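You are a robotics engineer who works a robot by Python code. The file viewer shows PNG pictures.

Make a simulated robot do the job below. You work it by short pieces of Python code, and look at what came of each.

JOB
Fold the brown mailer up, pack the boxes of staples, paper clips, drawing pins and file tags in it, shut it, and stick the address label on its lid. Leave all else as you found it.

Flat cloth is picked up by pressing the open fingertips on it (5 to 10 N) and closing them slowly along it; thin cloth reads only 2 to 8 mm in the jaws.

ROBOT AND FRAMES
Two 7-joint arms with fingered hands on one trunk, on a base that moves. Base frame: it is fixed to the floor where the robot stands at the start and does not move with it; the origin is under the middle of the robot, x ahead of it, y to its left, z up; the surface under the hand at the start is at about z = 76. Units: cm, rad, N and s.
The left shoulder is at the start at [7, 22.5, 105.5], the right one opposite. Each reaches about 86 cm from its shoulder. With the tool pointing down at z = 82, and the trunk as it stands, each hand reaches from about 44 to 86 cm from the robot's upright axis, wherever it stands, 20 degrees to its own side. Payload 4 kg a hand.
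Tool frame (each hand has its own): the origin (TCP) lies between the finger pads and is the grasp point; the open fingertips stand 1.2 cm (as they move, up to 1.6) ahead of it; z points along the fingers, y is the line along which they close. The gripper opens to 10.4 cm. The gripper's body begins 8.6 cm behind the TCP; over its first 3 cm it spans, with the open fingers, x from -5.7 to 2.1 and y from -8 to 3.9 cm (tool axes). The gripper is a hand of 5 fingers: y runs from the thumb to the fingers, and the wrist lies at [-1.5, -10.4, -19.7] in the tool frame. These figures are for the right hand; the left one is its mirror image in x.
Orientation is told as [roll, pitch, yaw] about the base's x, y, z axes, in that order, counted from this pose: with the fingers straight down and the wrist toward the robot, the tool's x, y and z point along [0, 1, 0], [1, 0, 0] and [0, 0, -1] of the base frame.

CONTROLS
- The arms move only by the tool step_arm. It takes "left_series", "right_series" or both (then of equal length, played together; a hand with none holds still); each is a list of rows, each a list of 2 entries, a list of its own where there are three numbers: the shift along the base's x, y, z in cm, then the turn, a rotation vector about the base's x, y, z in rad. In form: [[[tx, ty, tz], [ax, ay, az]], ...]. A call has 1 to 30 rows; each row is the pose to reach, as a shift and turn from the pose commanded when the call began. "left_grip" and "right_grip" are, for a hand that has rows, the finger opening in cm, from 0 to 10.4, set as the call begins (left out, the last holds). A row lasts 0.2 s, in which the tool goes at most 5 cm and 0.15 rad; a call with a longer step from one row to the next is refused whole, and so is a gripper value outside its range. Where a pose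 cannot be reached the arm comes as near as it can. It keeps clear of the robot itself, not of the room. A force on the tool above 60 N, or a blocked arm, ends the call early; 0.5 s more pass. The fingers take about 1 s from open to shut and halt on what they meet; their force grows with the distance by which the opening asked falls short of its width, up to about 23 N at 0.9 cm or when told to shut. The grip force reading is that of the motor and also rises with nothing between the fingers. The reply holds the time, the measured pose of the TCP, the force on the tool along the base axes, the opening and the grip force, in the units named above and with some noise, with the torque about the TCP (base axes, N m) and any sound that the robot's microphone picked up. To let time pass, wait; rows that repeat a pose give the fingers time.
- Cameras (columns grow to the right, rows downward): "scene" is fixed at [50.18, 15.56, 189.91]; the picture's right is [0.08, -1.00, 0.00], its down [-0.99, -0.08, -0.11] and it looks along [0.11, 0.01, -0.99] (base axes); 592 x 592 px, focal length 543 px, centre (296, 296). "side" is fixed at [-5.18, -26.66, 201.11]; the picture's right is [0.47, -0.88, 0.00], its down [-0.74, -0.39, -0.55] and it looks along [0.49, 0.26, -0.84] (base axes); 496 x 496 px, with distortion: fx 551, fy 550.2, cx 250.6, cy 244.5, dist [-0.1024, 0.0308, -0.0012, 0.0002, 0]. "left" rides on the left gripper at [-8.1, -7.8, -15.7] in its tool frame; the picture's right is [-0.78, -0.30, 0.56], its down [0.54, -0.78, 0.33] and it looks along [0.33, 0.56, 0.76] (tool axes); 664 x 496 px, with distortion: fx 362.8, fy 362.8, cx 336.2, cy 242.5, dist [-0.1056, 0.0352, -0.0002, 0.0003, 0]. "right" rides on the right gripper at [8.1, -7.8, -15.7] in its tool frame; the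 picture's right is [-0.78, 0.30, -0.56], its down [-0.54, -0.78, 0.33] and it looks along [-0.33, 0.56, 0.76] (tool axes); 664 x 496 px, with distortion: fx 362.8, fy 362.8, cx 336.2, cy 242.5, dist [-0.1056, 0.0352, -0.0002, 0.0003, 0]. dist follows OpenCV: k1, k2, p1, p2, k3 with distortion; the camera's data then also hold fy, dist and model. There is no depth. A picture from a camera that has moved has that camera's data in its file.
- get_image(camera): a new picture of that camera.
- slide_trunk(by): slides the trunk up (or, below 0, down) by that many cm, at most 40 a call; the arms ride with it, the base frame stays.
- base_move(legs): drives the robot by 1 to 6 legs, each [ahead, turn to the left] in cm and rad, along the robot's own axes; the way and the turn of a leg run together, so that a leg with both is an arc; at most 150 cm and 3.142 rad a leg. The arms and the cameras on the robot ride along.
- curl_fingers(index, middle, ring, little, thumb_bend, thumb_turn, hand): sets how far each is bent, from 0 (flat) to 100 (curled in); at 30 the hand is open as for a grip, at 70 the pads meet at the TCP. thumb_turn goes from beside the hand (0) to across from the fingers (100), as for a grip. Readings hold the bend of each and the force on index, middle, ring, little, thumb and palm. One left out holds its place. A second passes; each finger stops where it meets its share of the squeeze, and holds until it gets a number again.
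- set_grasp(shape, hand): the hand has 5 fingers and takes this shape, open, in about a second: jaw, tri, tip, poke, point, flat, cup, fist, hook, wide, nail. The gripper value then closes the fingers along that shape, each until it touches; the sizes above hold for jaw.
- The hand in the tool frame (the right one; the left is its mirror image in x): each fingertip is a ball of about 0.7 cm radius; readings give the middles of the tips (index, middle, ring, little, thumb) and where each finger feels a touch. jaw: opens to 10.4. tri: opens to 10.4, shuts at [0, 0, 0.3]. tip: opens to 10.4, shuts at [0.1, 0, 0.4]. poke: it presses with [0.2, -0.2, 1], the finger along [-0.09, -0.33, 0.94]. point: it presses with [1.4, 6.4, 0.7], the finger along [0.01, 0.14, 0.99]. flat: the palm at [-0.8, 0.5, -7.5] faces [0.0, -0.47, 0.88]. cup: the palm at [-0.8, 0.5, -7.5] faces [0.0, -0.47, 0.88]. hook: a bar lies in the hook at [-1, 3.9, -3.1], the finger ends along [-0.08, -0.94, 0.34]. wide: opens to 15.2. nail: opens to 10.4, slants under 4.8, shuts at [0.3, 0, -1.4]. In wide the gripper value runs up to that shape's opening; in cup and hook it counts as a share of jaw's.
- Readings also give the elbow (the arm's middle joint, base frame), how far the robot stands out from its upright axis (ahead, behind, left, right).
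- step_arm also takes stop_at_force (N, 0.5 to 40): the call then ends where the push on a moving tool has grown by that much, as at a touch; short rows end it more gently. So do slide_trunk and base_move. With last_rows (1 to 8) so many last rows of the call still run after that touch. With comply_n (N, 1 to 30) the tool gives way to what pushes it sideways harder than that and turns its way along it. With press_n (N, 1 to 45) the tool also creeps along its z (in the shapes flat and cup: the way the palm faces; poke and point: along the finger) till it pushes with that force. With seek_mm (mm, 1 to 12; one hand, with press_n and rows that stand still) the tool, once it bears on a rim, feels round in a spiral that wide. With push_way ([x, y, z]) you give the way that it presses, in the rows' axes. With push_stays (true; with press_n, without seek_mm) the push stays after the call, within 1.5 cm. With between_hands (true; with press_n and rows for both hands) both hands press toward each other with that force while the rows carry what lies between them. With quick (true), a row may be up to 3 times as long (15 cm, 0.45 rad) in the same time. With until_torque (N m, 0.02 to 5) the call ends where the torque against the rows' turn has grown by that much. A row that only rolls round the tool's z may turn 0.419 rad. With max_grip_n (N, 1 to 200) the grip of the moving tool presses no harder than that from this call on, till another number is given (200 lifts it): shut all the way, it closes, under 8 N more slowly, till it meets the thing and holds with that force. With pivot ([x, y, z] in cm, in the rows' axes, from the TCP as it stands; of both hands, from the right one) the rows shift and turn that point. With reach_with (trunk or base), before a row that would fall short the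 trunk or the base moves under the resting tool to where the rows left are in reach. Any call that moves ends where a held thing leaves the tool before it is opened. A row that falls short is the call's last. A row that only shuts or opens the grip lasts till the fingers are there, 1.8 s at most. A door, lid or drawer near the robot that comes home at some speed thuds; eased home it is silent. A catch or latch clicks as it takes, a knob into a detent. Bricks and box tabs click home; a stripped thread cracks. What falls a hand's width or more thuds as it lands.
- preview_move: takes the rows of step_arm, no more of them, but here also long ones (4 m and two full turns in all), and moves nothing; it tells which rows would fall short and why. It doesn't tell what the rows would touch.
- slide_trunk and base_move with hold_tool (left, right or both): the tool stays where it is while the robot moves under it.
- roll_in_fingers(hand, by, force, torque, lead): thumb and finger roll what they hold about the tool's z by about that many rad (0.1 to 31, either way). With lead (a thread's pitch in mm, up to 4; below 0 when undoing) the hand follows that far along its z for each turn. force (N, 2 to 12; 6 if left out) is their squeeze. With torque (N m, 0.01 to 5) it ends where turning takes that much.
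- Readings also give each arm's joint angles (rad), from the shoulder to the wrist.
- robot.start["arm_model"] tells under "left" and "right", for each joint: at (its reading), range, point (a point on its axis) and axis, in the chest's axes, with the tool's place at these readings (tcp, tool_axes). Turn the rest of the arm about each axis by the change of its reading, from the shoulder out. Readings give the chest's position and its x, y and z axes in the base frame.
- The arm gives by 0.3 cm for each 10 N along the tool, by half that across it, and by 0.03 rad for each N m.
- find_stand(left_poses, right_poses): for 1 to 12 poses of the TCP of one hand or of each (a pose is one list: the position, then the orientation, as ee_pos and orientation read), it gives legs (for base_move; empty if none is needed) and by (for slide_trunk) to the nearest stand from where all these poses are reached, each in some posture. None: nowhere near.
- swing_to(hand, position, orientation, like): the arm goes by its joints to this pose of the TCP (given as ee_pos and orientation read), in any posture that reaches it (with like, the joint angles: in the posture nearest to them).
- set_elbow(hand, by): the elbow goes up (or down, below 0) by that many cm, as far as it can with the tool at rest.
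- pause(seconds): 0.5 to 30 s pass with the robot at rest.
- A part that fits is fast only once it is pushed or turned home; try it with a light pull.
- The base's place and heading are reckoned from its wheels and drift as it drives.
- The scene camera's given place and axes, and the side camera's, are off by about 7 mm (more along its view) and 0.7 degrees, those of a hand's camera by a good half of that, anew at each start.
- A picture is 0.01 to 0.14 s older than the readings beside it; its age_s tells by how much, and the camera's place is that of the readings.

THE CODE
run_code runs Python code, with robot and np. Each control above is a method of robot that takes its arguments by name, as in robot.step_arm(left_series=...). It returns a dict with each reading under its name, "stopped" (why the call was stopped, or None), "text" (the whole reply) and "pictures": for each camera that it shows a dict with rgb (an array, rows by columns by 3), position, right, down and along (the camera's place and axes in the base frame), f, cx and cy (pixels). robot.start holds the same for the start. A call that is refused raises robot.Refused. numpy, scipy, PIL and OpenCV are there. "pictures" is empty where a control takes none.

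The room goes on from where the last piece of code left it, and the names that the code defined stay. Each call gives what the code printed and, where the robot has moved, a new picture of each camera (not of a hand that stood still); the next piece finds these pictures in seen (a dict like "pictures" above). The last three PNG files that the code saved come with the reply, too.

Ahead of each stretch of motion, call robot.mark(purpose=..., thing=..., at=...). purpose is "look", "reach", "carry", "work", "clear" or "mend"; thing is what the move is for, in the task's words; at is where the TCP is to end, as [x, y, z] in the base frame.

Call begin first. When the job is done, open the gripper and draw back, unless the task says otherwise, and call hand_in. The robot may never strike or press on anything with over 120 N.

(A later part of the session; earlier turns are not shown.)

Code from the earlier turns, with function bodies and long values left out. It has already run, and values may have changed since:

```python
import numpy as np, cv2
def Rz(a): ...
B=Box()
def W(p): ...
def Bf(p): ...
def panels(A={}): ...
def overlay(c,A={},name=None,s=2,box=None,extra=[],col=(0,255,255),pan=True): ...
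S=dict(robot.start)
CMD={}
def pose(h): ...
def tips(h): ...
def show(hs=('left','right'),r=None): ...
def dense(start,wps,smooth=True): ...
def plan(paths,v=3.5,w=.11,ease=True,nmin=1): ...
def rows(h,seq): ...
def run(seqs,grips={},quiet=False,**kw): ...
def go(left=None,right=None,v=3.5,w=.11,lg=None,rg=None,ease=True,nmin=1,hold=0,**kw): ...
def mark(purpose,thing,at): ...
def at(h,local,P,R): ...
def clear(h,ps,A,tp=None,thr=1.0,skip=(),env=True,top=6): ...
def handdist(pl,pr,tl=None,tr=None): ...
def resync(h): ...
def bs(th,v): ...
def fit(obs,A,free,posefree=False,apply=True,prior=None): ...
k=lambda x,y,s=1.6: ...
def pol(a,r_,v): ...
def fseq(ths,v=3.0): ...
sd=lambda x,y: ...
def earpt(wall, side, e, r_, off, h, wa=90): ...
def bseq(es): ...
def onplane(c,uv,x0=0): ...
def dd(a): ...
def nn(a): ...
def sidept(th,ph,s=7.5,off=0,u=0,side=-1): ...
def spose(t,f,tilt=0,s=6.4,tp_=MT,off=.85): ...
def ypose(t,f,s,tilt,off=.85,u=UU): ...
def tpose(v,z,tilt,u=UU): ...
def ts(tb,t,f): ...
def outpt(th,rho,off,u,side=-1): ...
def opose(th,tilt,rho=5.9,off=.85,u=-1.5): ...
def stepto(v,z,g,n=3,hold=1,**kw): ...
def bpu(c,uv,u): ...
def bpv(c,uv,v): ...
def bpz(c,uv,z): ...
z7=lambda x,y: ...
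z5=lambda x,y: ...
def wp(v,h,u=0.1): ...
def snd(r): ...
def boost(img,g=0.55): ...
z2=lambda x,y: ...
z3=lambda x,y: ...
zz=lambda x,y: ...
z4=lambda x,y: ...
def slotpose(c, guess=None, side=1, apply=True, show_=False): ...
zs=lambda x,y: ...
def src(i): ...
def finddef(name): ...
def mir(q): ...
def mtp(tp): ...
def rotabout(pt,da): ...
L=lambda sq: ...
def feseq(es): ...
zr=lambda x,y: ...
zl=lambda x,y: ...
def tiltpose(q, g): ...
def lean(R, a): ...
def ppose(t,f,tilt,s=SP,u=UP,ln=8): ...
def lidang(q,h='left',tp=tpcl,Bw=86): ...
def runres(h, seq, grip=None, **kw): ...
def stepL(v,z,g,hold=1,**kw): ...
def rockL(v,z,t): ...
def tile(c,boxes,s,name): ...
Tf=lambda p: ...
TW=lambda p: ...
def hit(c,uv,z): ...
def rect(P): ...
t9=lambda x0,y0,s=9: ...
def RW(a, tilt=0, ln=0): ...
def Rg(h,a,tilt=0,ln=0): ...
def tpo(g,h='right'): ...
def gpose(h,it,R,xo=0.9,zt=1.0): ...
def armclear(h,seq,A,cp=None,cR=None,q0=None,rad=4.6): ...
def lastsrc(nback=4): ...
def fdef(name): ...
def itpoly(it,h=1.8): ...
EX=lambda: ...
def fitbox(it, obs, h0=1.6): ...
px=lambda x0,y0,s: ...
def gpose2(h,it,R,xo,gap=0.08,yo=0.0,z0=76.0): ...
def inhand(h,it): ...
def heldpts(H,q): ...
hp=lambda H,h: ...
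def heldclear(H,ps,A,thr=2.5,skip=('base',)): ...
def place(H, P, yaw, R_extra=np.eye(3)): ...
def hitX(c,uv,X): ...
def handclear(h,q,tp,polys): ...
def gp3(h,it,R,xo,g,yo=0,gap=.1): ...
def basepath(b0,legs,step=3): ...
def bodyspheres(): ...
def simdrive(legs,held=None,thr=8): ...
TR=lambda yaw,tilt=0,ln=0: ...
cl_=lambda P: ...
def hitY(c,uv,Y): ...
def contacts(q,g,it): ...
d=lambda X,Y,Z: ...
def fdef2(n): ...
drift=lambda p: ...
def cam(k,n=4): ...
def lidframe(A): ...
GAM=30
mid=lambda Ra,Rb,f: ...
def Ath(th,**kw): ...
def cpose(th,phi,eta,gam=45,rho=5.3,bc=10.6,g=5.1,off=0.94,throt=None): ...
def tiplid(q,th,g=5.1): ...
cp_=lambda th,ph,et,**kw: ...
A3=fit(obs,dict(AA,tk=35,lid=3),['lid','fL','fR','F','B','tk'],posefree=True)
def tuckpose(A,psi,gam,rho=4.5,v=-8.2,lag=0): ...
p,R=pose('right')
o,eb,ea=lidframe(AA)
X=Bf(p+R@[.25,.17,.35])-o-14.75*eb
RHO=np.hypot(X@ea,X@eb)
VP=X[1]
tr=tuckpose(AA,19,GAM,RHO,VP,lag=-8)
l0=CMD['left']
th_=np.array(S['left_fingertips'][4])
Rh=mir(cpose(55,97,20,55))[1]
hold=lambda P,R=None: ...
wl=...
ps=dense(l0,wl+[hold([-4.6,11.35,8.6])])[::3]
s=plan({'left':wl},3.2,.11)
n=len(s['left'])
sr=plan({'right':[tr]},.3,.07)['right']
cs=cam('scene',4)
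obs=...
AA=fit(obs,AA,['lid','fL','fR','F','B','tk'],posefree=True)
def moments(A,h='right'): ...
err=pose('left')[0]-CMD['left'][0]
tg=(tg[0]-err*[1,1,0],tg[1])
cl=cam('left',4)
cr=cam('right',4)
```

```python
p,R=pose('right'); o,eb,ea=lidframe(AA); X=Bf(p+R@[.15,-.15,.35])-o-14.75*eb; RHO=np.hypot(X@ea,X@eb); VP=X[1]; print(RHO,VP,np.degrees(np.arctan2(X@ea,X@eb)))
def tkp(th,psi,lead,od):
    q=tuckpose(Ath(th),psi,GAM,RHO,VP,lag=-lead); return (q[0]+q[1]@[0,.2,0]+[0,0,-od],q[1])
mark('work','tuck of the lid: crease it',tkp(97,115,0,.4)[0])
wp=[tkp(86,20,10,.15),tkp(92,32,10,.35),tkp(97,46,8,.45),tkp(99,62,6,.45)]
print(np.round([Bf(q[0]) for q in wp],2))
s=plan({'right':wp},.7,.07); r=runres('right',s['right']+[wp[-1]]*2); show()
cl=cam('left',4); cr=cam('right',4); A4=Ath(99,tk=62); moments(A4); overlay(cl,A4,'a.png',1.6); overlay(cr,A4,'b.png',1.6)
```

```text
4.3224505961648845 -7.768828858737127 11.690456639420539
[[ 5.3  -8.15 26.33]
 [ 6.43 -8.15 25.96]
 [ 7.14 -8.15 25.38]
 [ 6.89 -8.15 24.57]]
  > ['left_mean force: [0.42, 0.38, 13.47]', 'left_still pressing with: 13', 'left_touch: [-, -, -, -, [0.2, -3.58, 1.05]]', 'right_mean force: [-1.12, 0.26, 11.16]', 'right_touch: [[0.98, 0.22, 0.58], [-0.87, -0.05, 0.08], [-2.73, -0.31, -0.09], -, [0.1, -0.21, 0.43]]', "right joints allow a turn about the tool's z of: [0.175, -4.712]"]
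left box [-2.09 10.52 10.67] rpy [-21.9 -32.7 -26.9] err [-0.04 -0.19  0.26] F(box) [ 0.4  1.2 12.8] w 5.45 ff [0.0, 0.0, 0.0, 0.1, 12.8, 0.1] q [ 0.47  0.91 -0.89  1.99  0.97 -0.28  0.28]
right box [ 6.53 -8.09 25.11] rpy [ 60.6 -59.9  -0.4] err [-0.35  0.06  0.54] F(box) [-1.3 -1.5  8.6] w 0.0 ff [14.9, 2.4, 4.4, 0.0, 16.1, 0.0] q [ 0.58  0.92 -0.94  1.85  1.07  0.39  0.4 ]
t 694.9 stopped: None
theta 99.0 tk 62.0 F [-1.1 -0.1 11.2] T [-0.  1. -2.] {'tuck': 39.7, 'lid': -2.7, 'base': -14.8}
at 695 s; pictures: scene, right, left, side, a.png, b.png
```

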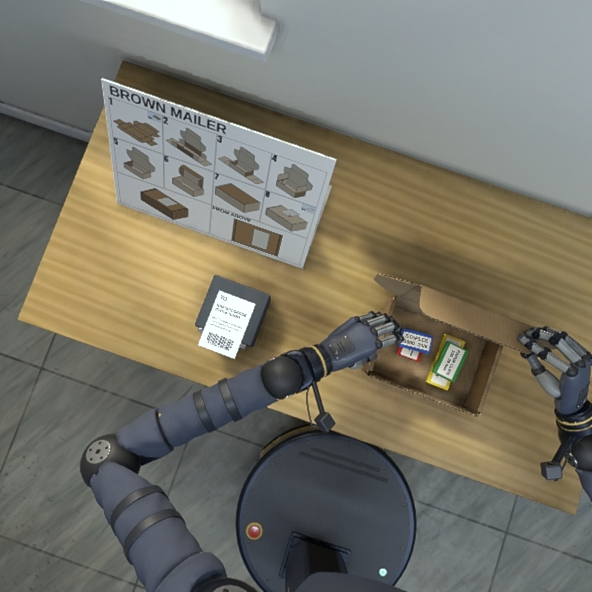

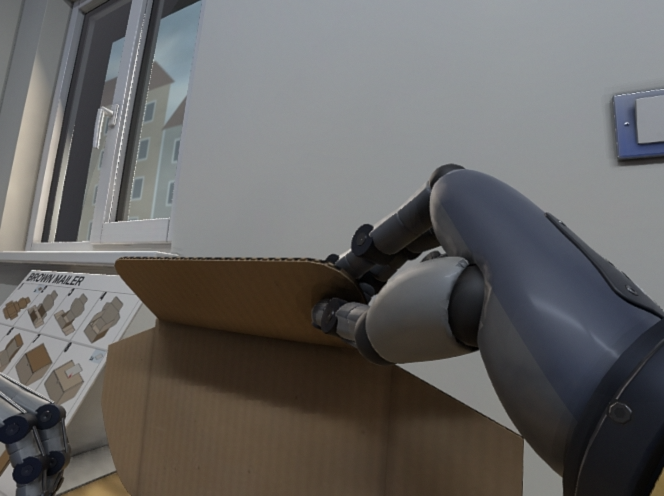

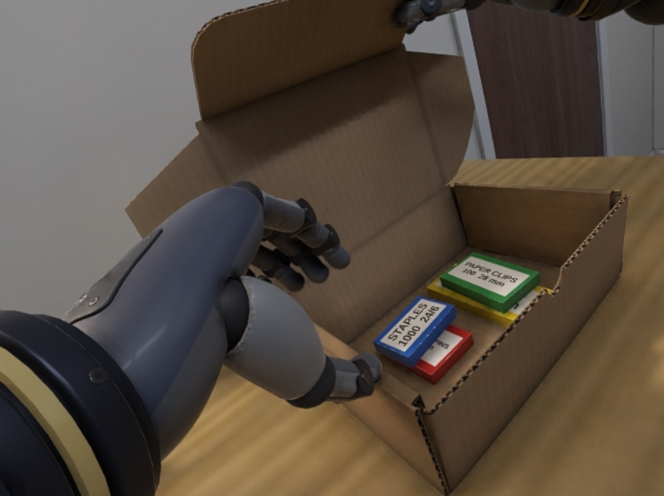

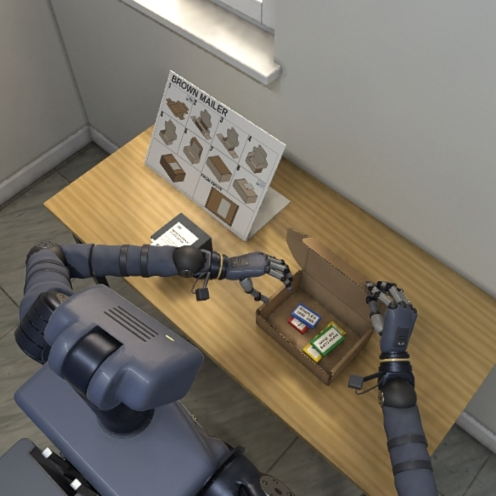

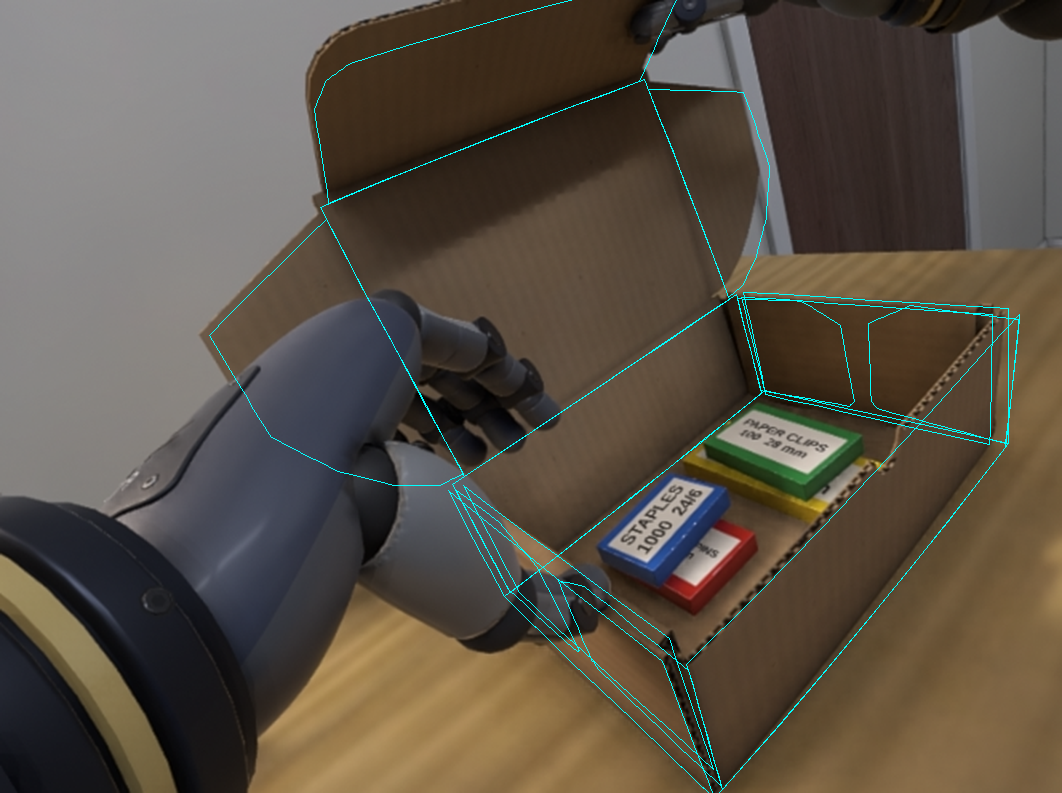

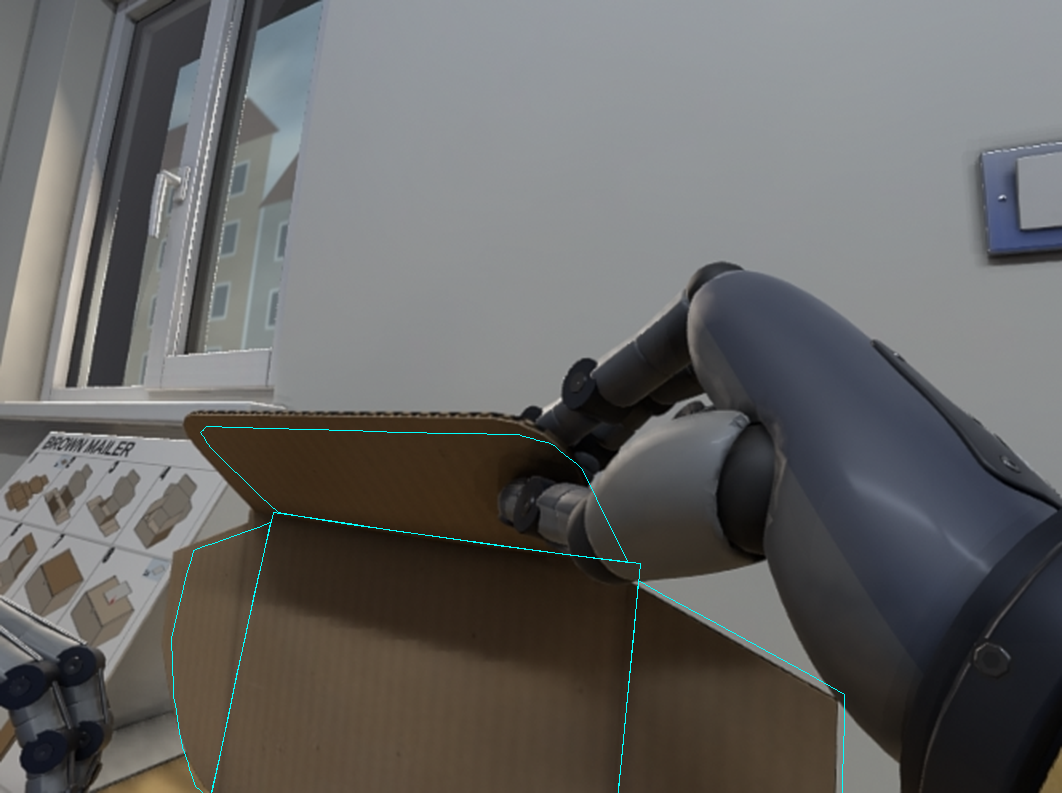

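```python
obs=[(cl,k(1003,313),'F',3),(cl,k(688,666),'F',2),(cl,k(646,69),'lid',3),(cl,k(313,198),'lid',2),(cl,k(738,88),'fR',5),(cl,k(200,335),'fL',5),(cl,k(719,298),'lid',0),(cl,k(993,437),'F',0),(cl,k(722,790),'F',1),(cl,k(400,12),'tk',(3,4)),
     (cr,k(253,512),'lid',2),(cr,k(173,553),'fL',5),(cr,k(838,702),'fR',5),(cr,k(300,413),'tk',(3,4)),(cr,k(470,414),'tk',(3,4))]
AA=fit(obs,Ath(97,tk=50),['lid','fL','fR','F','B','tk'],posefree=True); moments(AA)
p,R=pose('right'); o,eb,ea=lidframe(AA); X=Bf(p+R@[.15,-.05,.35])-o-14.75*eb; RHO=np.hypot(X@ea,X@eb); VP=X[1]; print(RHO,VP,np.degrees(np.arctan2(X@ea,X@eb)))
wp=[tkp(100,66,4,.55),tkp(103,82,2,.6),tkp(105,98,0,.6),tkp(105,112,-3,.65)]
armclear('right',wp,AA); clear('right',wp,[Ath(t,tk=p_) for t,p_ in((100,66),(103,82),(105,98),(105,112))],thr=1.5,skip=('tk',))
s=plan({'right':wp},.7,.075); r=runres('right',s['right']+[wp[-1]]*2); show()
cl=cam('left',4); cr=cam('right',4); A4=Ath(105,tk=112); moments(A4); overlay(cl,A4,'a.png',1.6); overlay(cr,A4,'b.png',1.6)
```

```text
{'lid': -1.7, 'fL': 0.3, 'fR': 5.2, 'F': 85.7, 'B': 87.5, 'tk': 51.8} pose [0.33 0.1  1.4 ] res(mm) [ 0.8 -0.4 -0.2 -1.7  0.4  4.3  1.7  3.   0.7  3.7  0.5  1.6 -0.1  1.9
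 -0.   3.4  0.2 -1.2  3.9 -0.3 -1.4  0.  -2.4 -0.9 -3.2 -0.4 -0.5]
theta 94.3 tk 51.8 F [-1.1 -0.1 11.2] T [-0.  1. -2.] {'tuck': 32.8, 'lid': 3.7, 'base': -8.9}
4.0846201685149275 -7.956959594208728 53.914786111263794
[ 7. -8. 24.] err 0.0 mar 0.75 j4 reach 43.8 elb [-28. -47.  24.] fR 11.6
[ 8. -8. 23.] err 0.0 mar 0.88 j4 reach 46.7 elb [-27. -46.  23.] fR 10.2
[ 8. -8. 22.] err 0.0 mar 1.04 j4 reach 50.1 elb [-26. -44.  21.] fR 8.7
[ 8. -8. 21.] err 0.0 mar 0.93 j6 reach 53.2 elb [-25. -41.  20.] fR 8.0
right [(-0.1, 'littletip', 'fR', '@3'), (0.4, 'littletip', 'lid', '@0'), (0.6, 'ringtip', 'lid', '@0'), (0.9, 'ringtip', 'fR', '@3'), (1.2, 'little', 'fR', '@3')]
  > ['left_mean force: [-0.34, 1.92, 11.81]', 'left_still pressing with: 13', 'left_touch: [-, -, -, -, [0.09, -3.45, 1.0]]', 'right_mean force: [-0.02, 0.49, 7.31]', 'right_touch: [[0.42, -0.05, 0.5], [-1.0, 0.13, 0.27], [-2.78, 0.22, 0.01], -, [-0.21, -0.31, 0.29]]', "right joints allow a turn about the tool's z of: [1.92, -3.84]"]
left box [-2.26 10.51 10.38] rpy [-21.9 -32.6 -28.2] err [-0.13 -0.15 -0.03] F(box) [-1.1  3.1 13. ] w 5.28 ff [0.0, 0.0, 0.0, 0.0, 12.1, 0.0] q [ 0.46  0.91 -0.89  1.99  0.96 -0.28  0.28]
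right box [ 7.45 -8.12 21.38] rpy [-120.4  -85.  -179.6] err [-0.3   0.22  0.44] F(box) [0.7 0.6 6.9] w 0.0 ff [7.3, 4.8, 7.2, 0.0, 11.8, 0.0] q [ 0.69  0.71 -1.12  1.33  0.57  1.09  0.43]
t 697.5 stopped: None
theta 105.0 tk 112.0 F [-0.2  0.5  7.3] T [ -7. -17.  -2.] {'tuck': 15.4, 'lid': -14.8, 'base': -18.5}
at 698 s; pictures: scene, right, side, a.png, b.png
```

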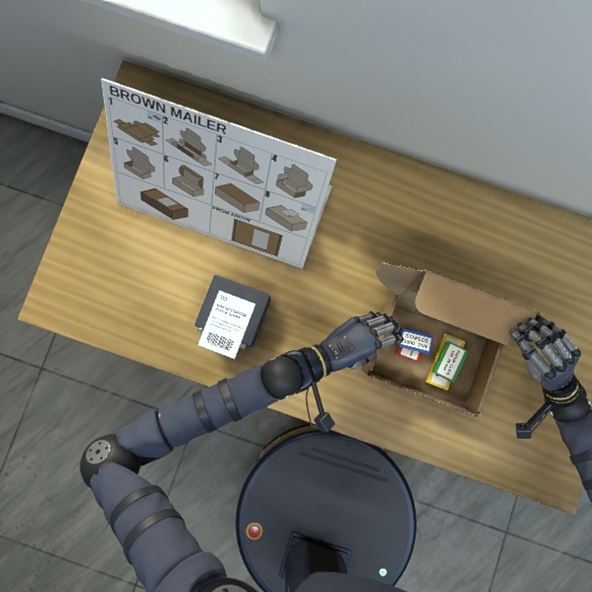

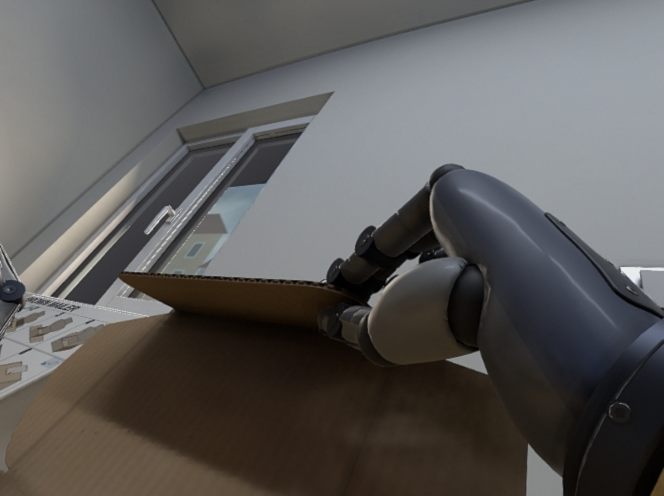

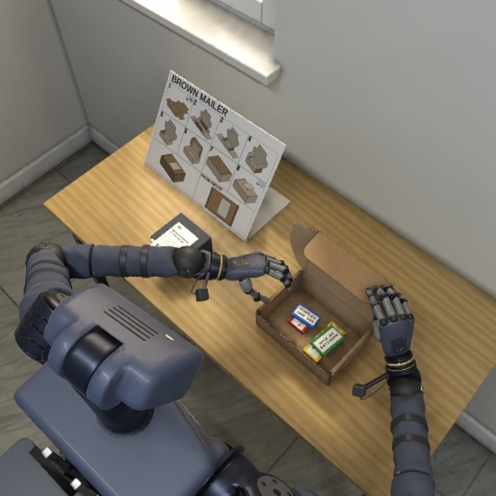

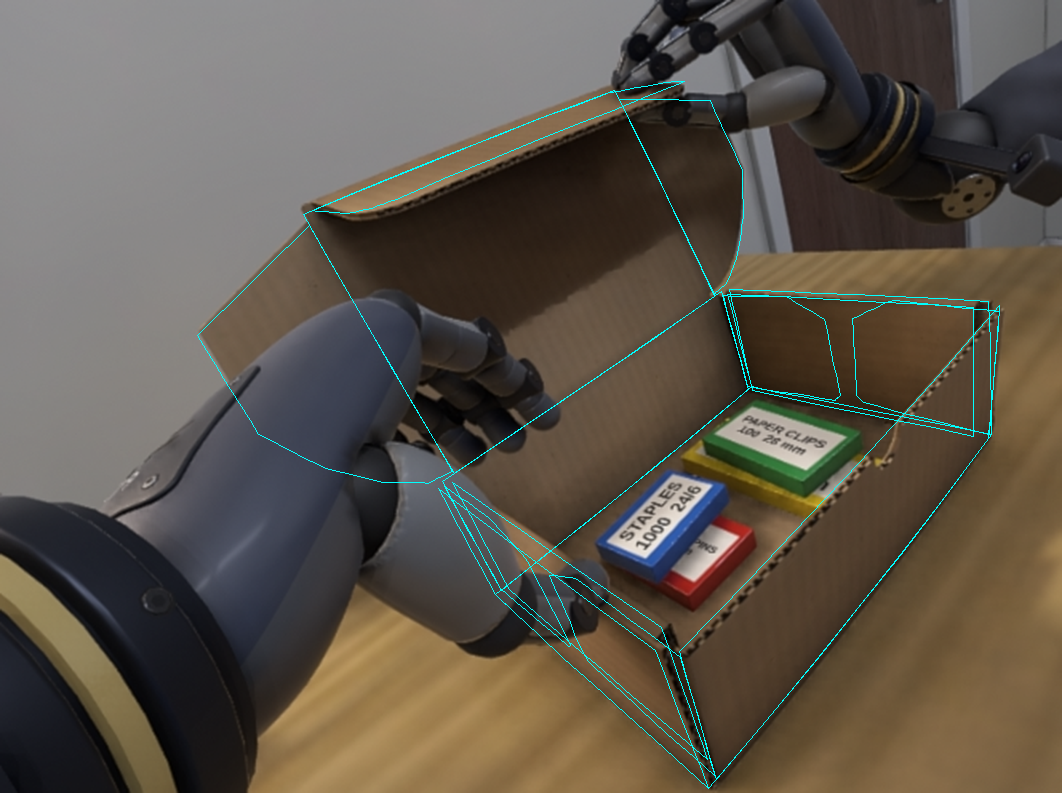

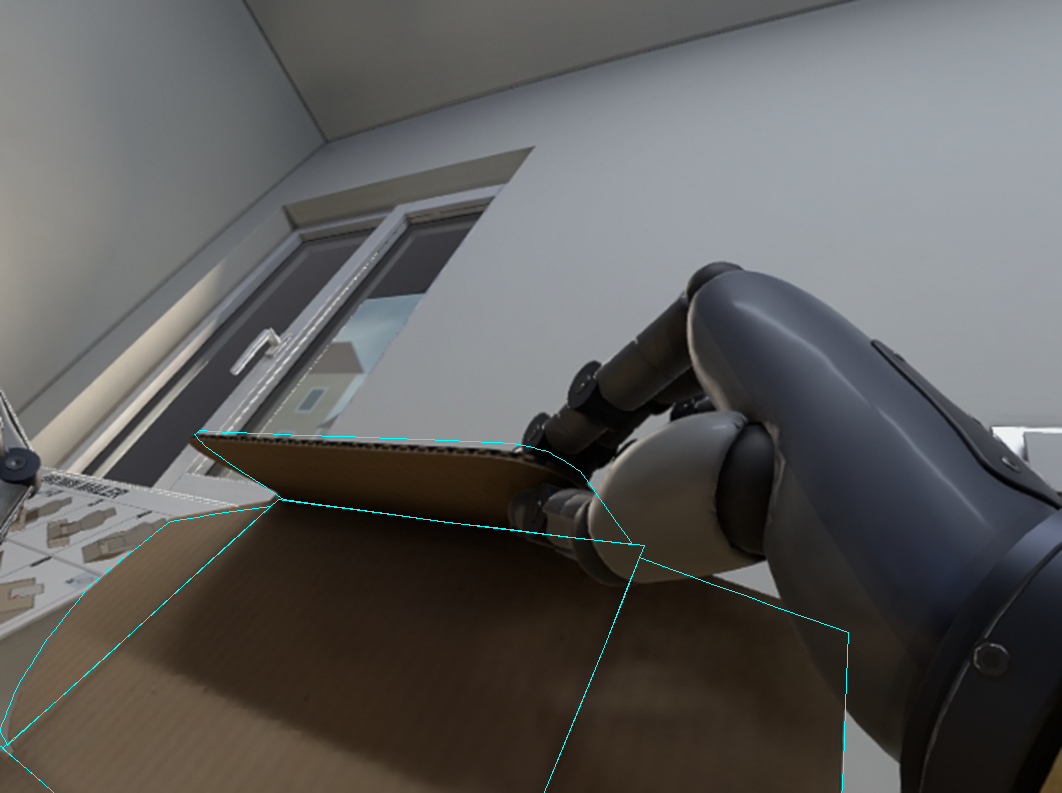

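```python
def fpose(th,phi,lead=0,dl=0,gam=55,rho=3.2,bc=10.8,inw=0,throt=None,loc=(0,-.1,.35)):
    V=np.array([0,1.,0])
    def fr(th,phi):
        o,eb,ea=lidframe(Ath(th)); p=np.radians(phi); return o,eb,ea*np.sin(p)-V*np.cos(p),ea*np.cos(p)+V*np.sin(p)
    o,eb,e,n=fr(th,phi); P=o+bc*eb-10.55*V+rho*e+inw*V
    o,eb,e,n=fr(th if throt is None else throt,phi+lead); g=np.radians(gam); d=np.radians(dl)
    z0=-(e*np.cos(g)+eb*np.sin(g)); y0=-n; z=z0*np.cos(d)-y0*np.sin(d); y=y0*np.cos(d)+z0*np.sin(d)
    return at('right',loc,W(P),Rz(B.a)@np.c_[np.cross(y,z),y,z])
FP=[(98,3,0,0),(98,15,7,0),(98,30,9,0),(97,45,8,4),(95,60,5,11),(92,78,2,19),(88,97,0,27),(75,97,0,27),(60,97,0,27),(48,97,0,27),(38,97,0,27)]
for gam in(50,60):
    sq=[fpose(*f,gam=gam) for f in FP]; As=[Ath(f[0],fR=f[1],fL=f[1],tk=62) for f in FP]
    print('gam',gam,[handdist(mir(q),q,tpo(0,'left'),tpo(0))[0] for q in sq],np.round(Bf(sq[6][0]+sq[6][1]@[-1.5,-10.4,-19.7]),1))
    clear('right',sq,As,tp=tpo(0.0),thr=2,skip=('fR',),top=7); clear('right',sq,As,tp=tpo(0.0),thr=.6,skip=[k_ for k_ in panels(AA) if k_!='fR'],top=5); clear('left',L(sq),As,tp=tpo(0,'left'),thr=4,skip=list(panels(AA)))
    ii=[0,3,6,8,10]; armclear('right',[sq[i] for i in ii],AA); armclear('left',L([sq[i] for i in ii]),AA)
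```

```text
gam 50 [25.2, 24.9, 18.6, 15.6, 15.4, 13.1, 8.0, 8.0, 8.0, 8.0, 8.0] [-11.6  -8.2  34.1]
right [(-0.8, 'littletip', 'FR', '@10'), (-0.7, 'littletip', 'R', '@10'), (-0.5, 'littletip', 'Ri', '@10'), (0.2, 'little', 'R', '@10'), (0.3, 'ringtip', 'R', '@10'), (0.5, 'ring', 'R', '@10'), (0.5, 'ringtip', 'Ri', '@10'), (0.6, 'little', 'FR', '@10'), (0.6, 'ringtip', 'FR', '@10'), (0.8, 'thenar', 'tk', '@6'), (0.9, 'little', 'Ri', '@10'), (0.9, 'ring', 'FR', '@10'), (1.1, 'ring', 'Ri', '@10'), (1.6, 'thumb', 'tk', '@10')]
right [(-0.2, 'ringtip', 'fR', '@2'), (-0.2, 'thumbtip', 'fR', '@10'), (-0.1, 'indextip', 'fR', '@6'), (-0.1, 'middletip', 'fR', '@2'), (-0.0, 'littletip', 'fR', '@2'), (0.1, 'thumb', 'fR', '@10')]
left []
[  9. -14.  19.] err 0.0 mar 0.79 j4 reach 44.7 elb [-24. -43.  23.] fR 14.8
[  7. -13.  19.] err 0.0 mar 0.25 j6 reach 37.0 elb [-22. -38.  21.] tk 11.1
[  4. -10.  19.] err 0.0 mar 0.02 j6 reach 35.7 elb [-19. -36.  22.] tk 12.5
[ -0. -10.  16.] err 0.0 mar 0.30 j4 reach 32.2 elb [-41. -28.   8.] tk 21.6
[ -3. -10.  12.] err 1.9 mar 0.02 j7 reach 38.0 elb [-52. -25.   9.] lid 29.2
[ 9. 14. 19.] err 0.0 mar 0.87 j6 reach 47.5 elb [-25.  42.  24.] tk 14.9
[ 7. 13. 19.] err 0.0 mar 0.32 j6 reach 39.5 elb [-23.  38.  22.] tk 11.1
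[ 4. 10. 19.] err 0.0 mar 0.05 j6 reach 38.0 elb [-26.  28.  15.] tk 12.5
[-0. 10. 16.] err 0.0 mar 0.36 j4 reach 33.9 elb [-42.  27.   8.] tk 21.6
[-3. 10. 12.] err 0.2 mar 0.02 j7 reach 39.4 elb [-55.  17.   9.] disp 25.1
gam 60 [24.7, 18.8, 13.5, 11.5, 12.4, 12.0, 8.7, 8.7, 8.7, 8.7, 8.7] [-8.6 -8.6 36.7]
right [(-0.8, 'littletip', 'FR', '@10'), (-0.7, 'littletip', 'R', '@10'), (-0.5, 'littletip', 'Ri', '@10'), (-0.3, 'thenar', 'tk', '@6'), (0.1, 'little', 'R', '@10'), (0.4, 'ringtip', 'R', '@10'), (0.5, 'little', 'FR', '@10'), (0.5, 'ringtip', 'FR', '@10'), (0.5, 'ringtip', 'Ri', '@10'), (0.7, 'ring', 'R', '@10'), (0.7, 'thumb', 'tk', '@10'), (0.8, 'little', 'Ri', '@10'), (1.0, 'ring', 'FR', '@10'), (1.2, 'ring', 'Ri', '@10')]
right [(-0.3, 'ringtip', 'fR', '@2'), (-0.2, 'thumbtip', 'fR', '@10'), (-0.1, 'indextip', 'fR', '@6'), (-0.1, 'middletip', 'fR', '@3'), (0.1, 'littletip', 'fR', '@2'), (0.2, 'thumb', 'fR', '@10')]
left []
[ 10. -14.  19.] err 0.0 mar 0.62 j6 reach 44.7 elb [-22. -40.  22.] tk 13.5
[  7. -13.  19.] err 0.0 mar 0.11 j6 reach 39.6 elb [-19. -36.  23.] tk 10.0
[  4. -10.  19.] err 0.0 mar 0.02 j6 reach 37.9 elb [-17. -37.  26.] tk 11.3
[ -0. -10.  16.] err 0.0 mar 0.26 j4 reach 31.1 elb [-39. -26.   8.] tk 19.8
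[ -3. -10.  12.] err 0.0 mar 0.24 j7 reach 35.6 elb [-51. -25.   8.] tk 27.3
[10. 14. 19.] err 0.0 mar 0.72 j6 reach 47.5 elb [-23.  40.  25.] tk 13.5
[ 7. 13. 19.] err 0.0 mar 0.21 j6 reach 42.1 elb [-21.  37.  26.] tk 10.0
[ 4. 10. 19.] err 0.0 mar 0.02 j6 reach 40.3 elb [-20.  34.  24.] tk 11.3
[-0. 10. 16.] err 0.0 mar 0.32 j4 reach 32.9 elb [-39.  26.   8.] tk 19.8
[-3. 10. 12.] err 0.0 mar 0.29 j7 reach 36.9 elb [-51.  24.   8.] disp 25.4
at 698 s; pictures: none, as the robot has not moved
```

```python
resync('left')
FP=[(98,3,0,0),(97,15,7,0),(95,30,9,1),(92,45,8,6),(88,60,4,13),(83,78,1,21),(78,97,0,27),(68,97,0,27),(57,97,0,27),(46,97,0,27)]
for gam in(42,52,62):
    sq=[fpose(*f,gam=gam) for f in FP]; pre=(sq[0][0]-6*sq[0][1][:,2],sq[0][1])
    R_=[tkp(101,90,0,0),tkp(99,68,0,0),(tkp(99,68,0,0)[0]-6*tkp(99,68,0,0)[1][:,2],tkp(99,68,0,0)[1]),pre]+sq
    L_=[CMD['left'],(CMD['left'][0]+[0,0,4],CMD['left'][1]),(W([0,19,20]),mid(CMD['left'][1],mir(pre)[1],.6)),mir(pre)]+L(sq)
    r=robot.preview_move(left_series=rows('left',L_),right_series=rows('right',R_)); print(gam,[l for l in r['text'].split('\n') if 'fingertips' not in l])
    As=[Ath(f[0],fR=f[1],fL=f[1],tk=62) for f in FP]; clear('right',sq,As,tp=tpo(0.0),thr=1.6,skip=('fR',),top=4)
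```

```text
42 ['every row is in reach']
right [(0.3, 'littletip', 'R', '@9'), (0.4, 'littletip', 'FR', '@9'), (0.4, 'littletip', 'Ri', '@9'), (0.5, 'little', 'R', '@9'), (0.8, 'little', 'FR', '@9'), (1.1, 'little', 'Ri', '@9')]
52 ['every row is in reach']
right [(0.5, 'littletip', 'R', '@9'), (0.6, 'littletip', 'FR', '@9'), (0.6, 'littletip', 'Ri', '@9'), (0.6, 'thenar', 'tk', '@6'), (0.7, 'little', 'R', '@9'), (1.1, 'little', 'FR', '@9'), (1.3, 'little', 'Ri', '@9'), (1.4, 'thumb', 'tk', '@9')]
62 ['every row is in reach']
right [(-0.5, 'thenar', 'tk', '@6'), (0.5, 'thumb', 'tk', '@9'), (0.9, 'littletip', 'R', '@9'), (1.0, 'littletip', 'FR', '@9'), (1.0, 'littletip', 'Ri', '@9'), (1.2, 'little', 'R', '@9'), (1.5, 'little', 'FR', '@9'), (1.6, 'little', 'Ri', '@9')]
at 698 s; pictures: scene, side
```

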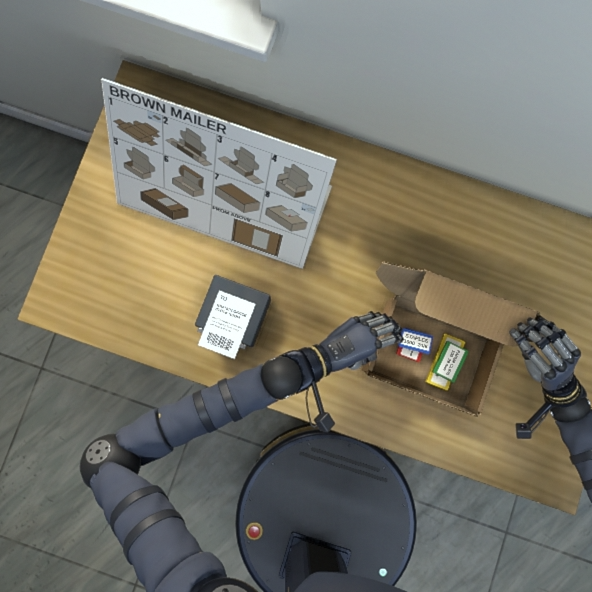

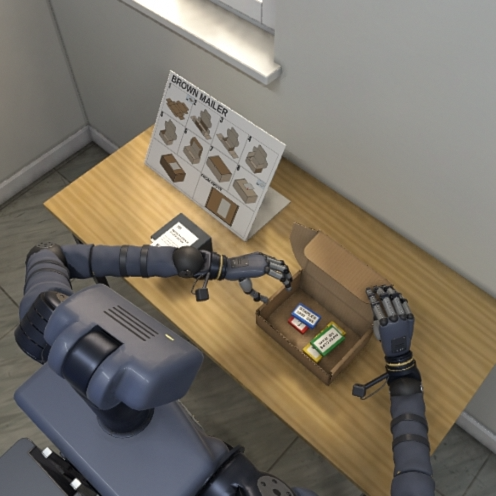

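```python
GF=50
f0=fpose(97,3,gam=GF); preR=(f0[0]-6.5*f0[1][:,2],f0[1]); preL=mir(preR)
t1=tkp(100,78,0,0); t2=(t1[0]-5.5*t1[1][:,2],t1[1])
mark('clear','tuck of the lid',t2[0])
s=plan({'right':[tkp(103,100,-2,.3),tkp(101,88,0,.1),t1]},.8,.09); r=runres('right',s['right'],3.0); show(('right',))
r=go(right=[t2],v=2.0); 
cl=cam('left',4); cr=cam('right',4); A4=Ath(99,tk=62); overlay(cl,A4,'a.png',1.6); overlay(cr,A4,'b.png',1.6)
```

```text
> ['left_still pressing with: 13', 'left_touch: [-, -, -, -, [0.13, -3.47, 1.07]]', "right joints allow a turn about the tool's z of: [0.349, -4.538]"]
right box [ 6.81 -8.14 23.88] rpy [ 59.5 -68.4   0.5] err [-0.02  0.19 -0.02] F(box) [-0.6 -0.1 -0.2] w 3.0 ff [0.0, 0.1, 0.0, 0.0, 0.0, 0.1] q [ 0.64  0.88 -1.03  1.71  0.86  0.58  0.51]
t 699.9 stopped: None
  > ['left_still pressing with: 13', 'left_touch: [-, -, -, -, [0.26, -3.64, 1.2]]', "right joints allow a turn about the tool's z of: [0.524, -4.538]"]
at 701 s; pictures: scene, right, side, a.png, b.png
```

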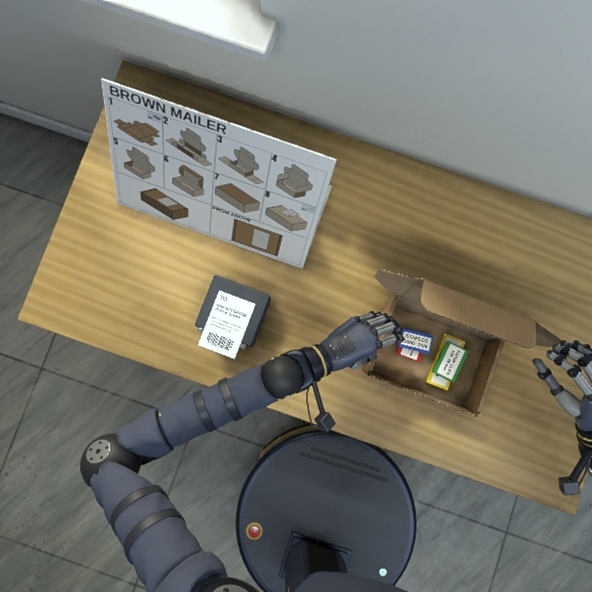

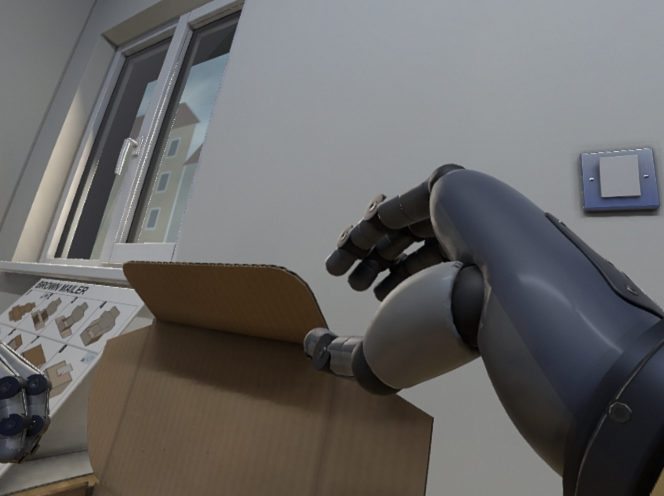

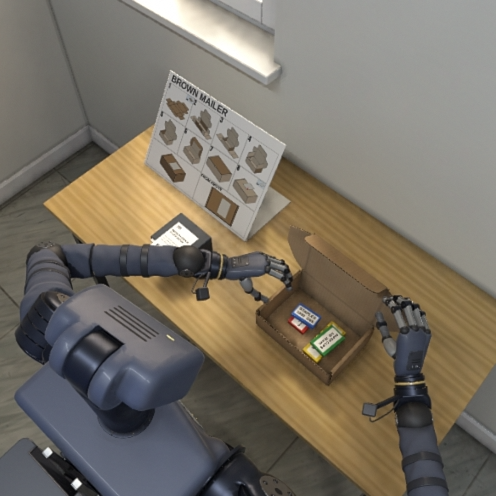

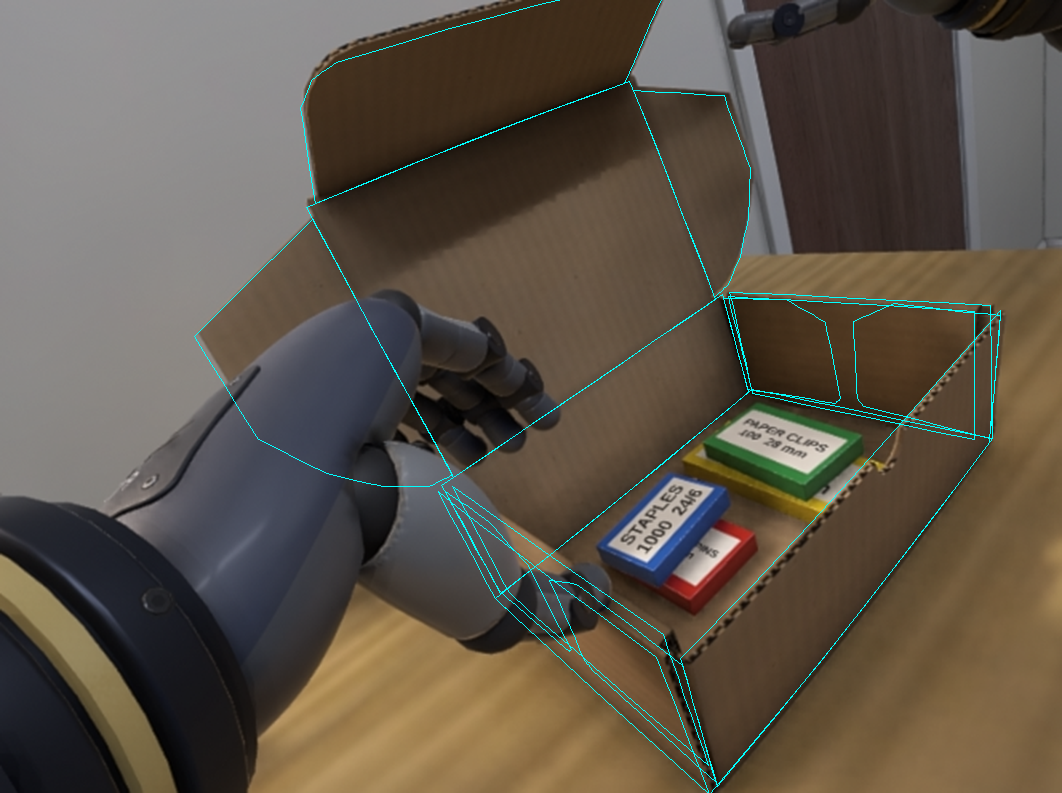

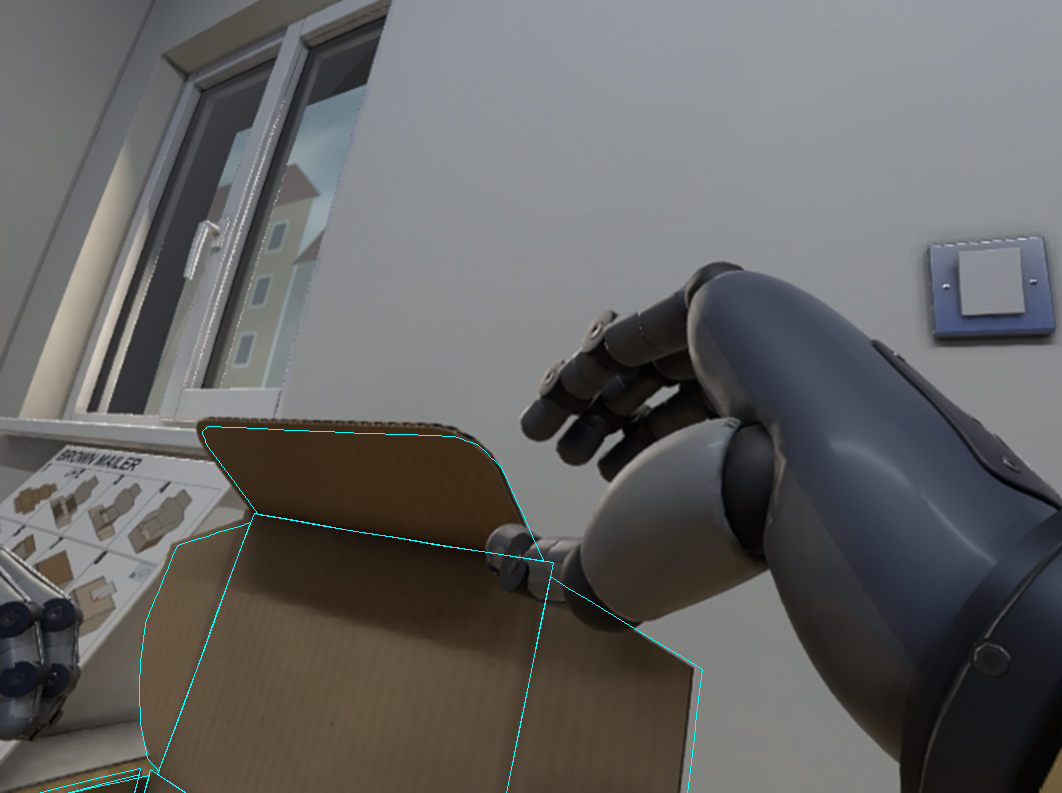

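```python
AA=Ath(98,tk=58); resync('left')
f0=fpose(98,4,gam=GF); g0=mir(fpose(98,1,gam=GF)); preR=(f0[0]-6.5*f0[1][:,2],f0[1]); preL=(g0[0]-6.5*g0[1][:,2],g0[1])
l0=CMD['left']; r0=CMD['right']
wl=[(pose('left')[0]+[0,0,2.5],l0[1]),(W([-1.5,15,17]),mid(l0[1],preL[1],.2)),(W([3,20.5,23]),mid(l0[1],preL[1],.7)),(preL[0]+Rz(B.a)@[-1.5,1,1],preL[1]),preL]
wr=[(W([6.5,-18.5,25.5]),mid(r0[1],preR[1],.5)),(preR[0]+Rz(B.a)@[-1,-1,1.2],preR[1]),preR]
clear('left',dense(l0,wl+[g0])[8::3],AA,tp=tpo(3.6,'left'),thr=1.5); clear('right',dense(r0,wr+[f0])[::3],AA,tp=tpo(3.6),thr=1.5)
mark('reach','side flaps of the lid',f0[0])
r=go(left=wl,right=wr,lg=3.6,rg=3.6,v=3.2,w=.13); show()
cl=cam('left',6); cr=cam('right',6); overlay(cl,AA,'a.png',1.6); overlay(cr,AA,'b.png',1.6)
```

```text
left [(0.8, 'thumbtip', 'FL', '@0'), (0.8, 'thumbtip', 'L', '@0'), (0.8, 'thumbtip', 'Li', '@0')]
right []
  > ["left joints allow a turn about the tool's z of: [1.745, -2.094]", "right joints allow a turn about the tool's z of: [2.443, -2.269]"]
left box [10.14 18.22 22.88] rpy [-39.6   8.3   0.7] err [-0.1   0.07 -0.71] F(box) [ 0.3 -0.3  0.1] w 3.57 ff [0.1, 0.1, 0.0, 0.0, 0.0, 0.0] q [ 1.04  0.74 -0.81  1.54  1.36 -1.14  0.8 ]
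right box [  9.99 -17.96  23.68] rpy [39.1  7.8 -4.1] err [0.14 0.18 0.04] F(box) [-0.5  0.2 -0.3] w 3.49 ff [0.0, 0.0, 0.0, 0.0, 0.0, 0.0] q [ 0.91  0.9  -0.68  1.72  1.26 -1.15  0.98]
t 704.5 stopped: None
at 705 s; pictures: scene, right, left, side, a.png, b.png
```

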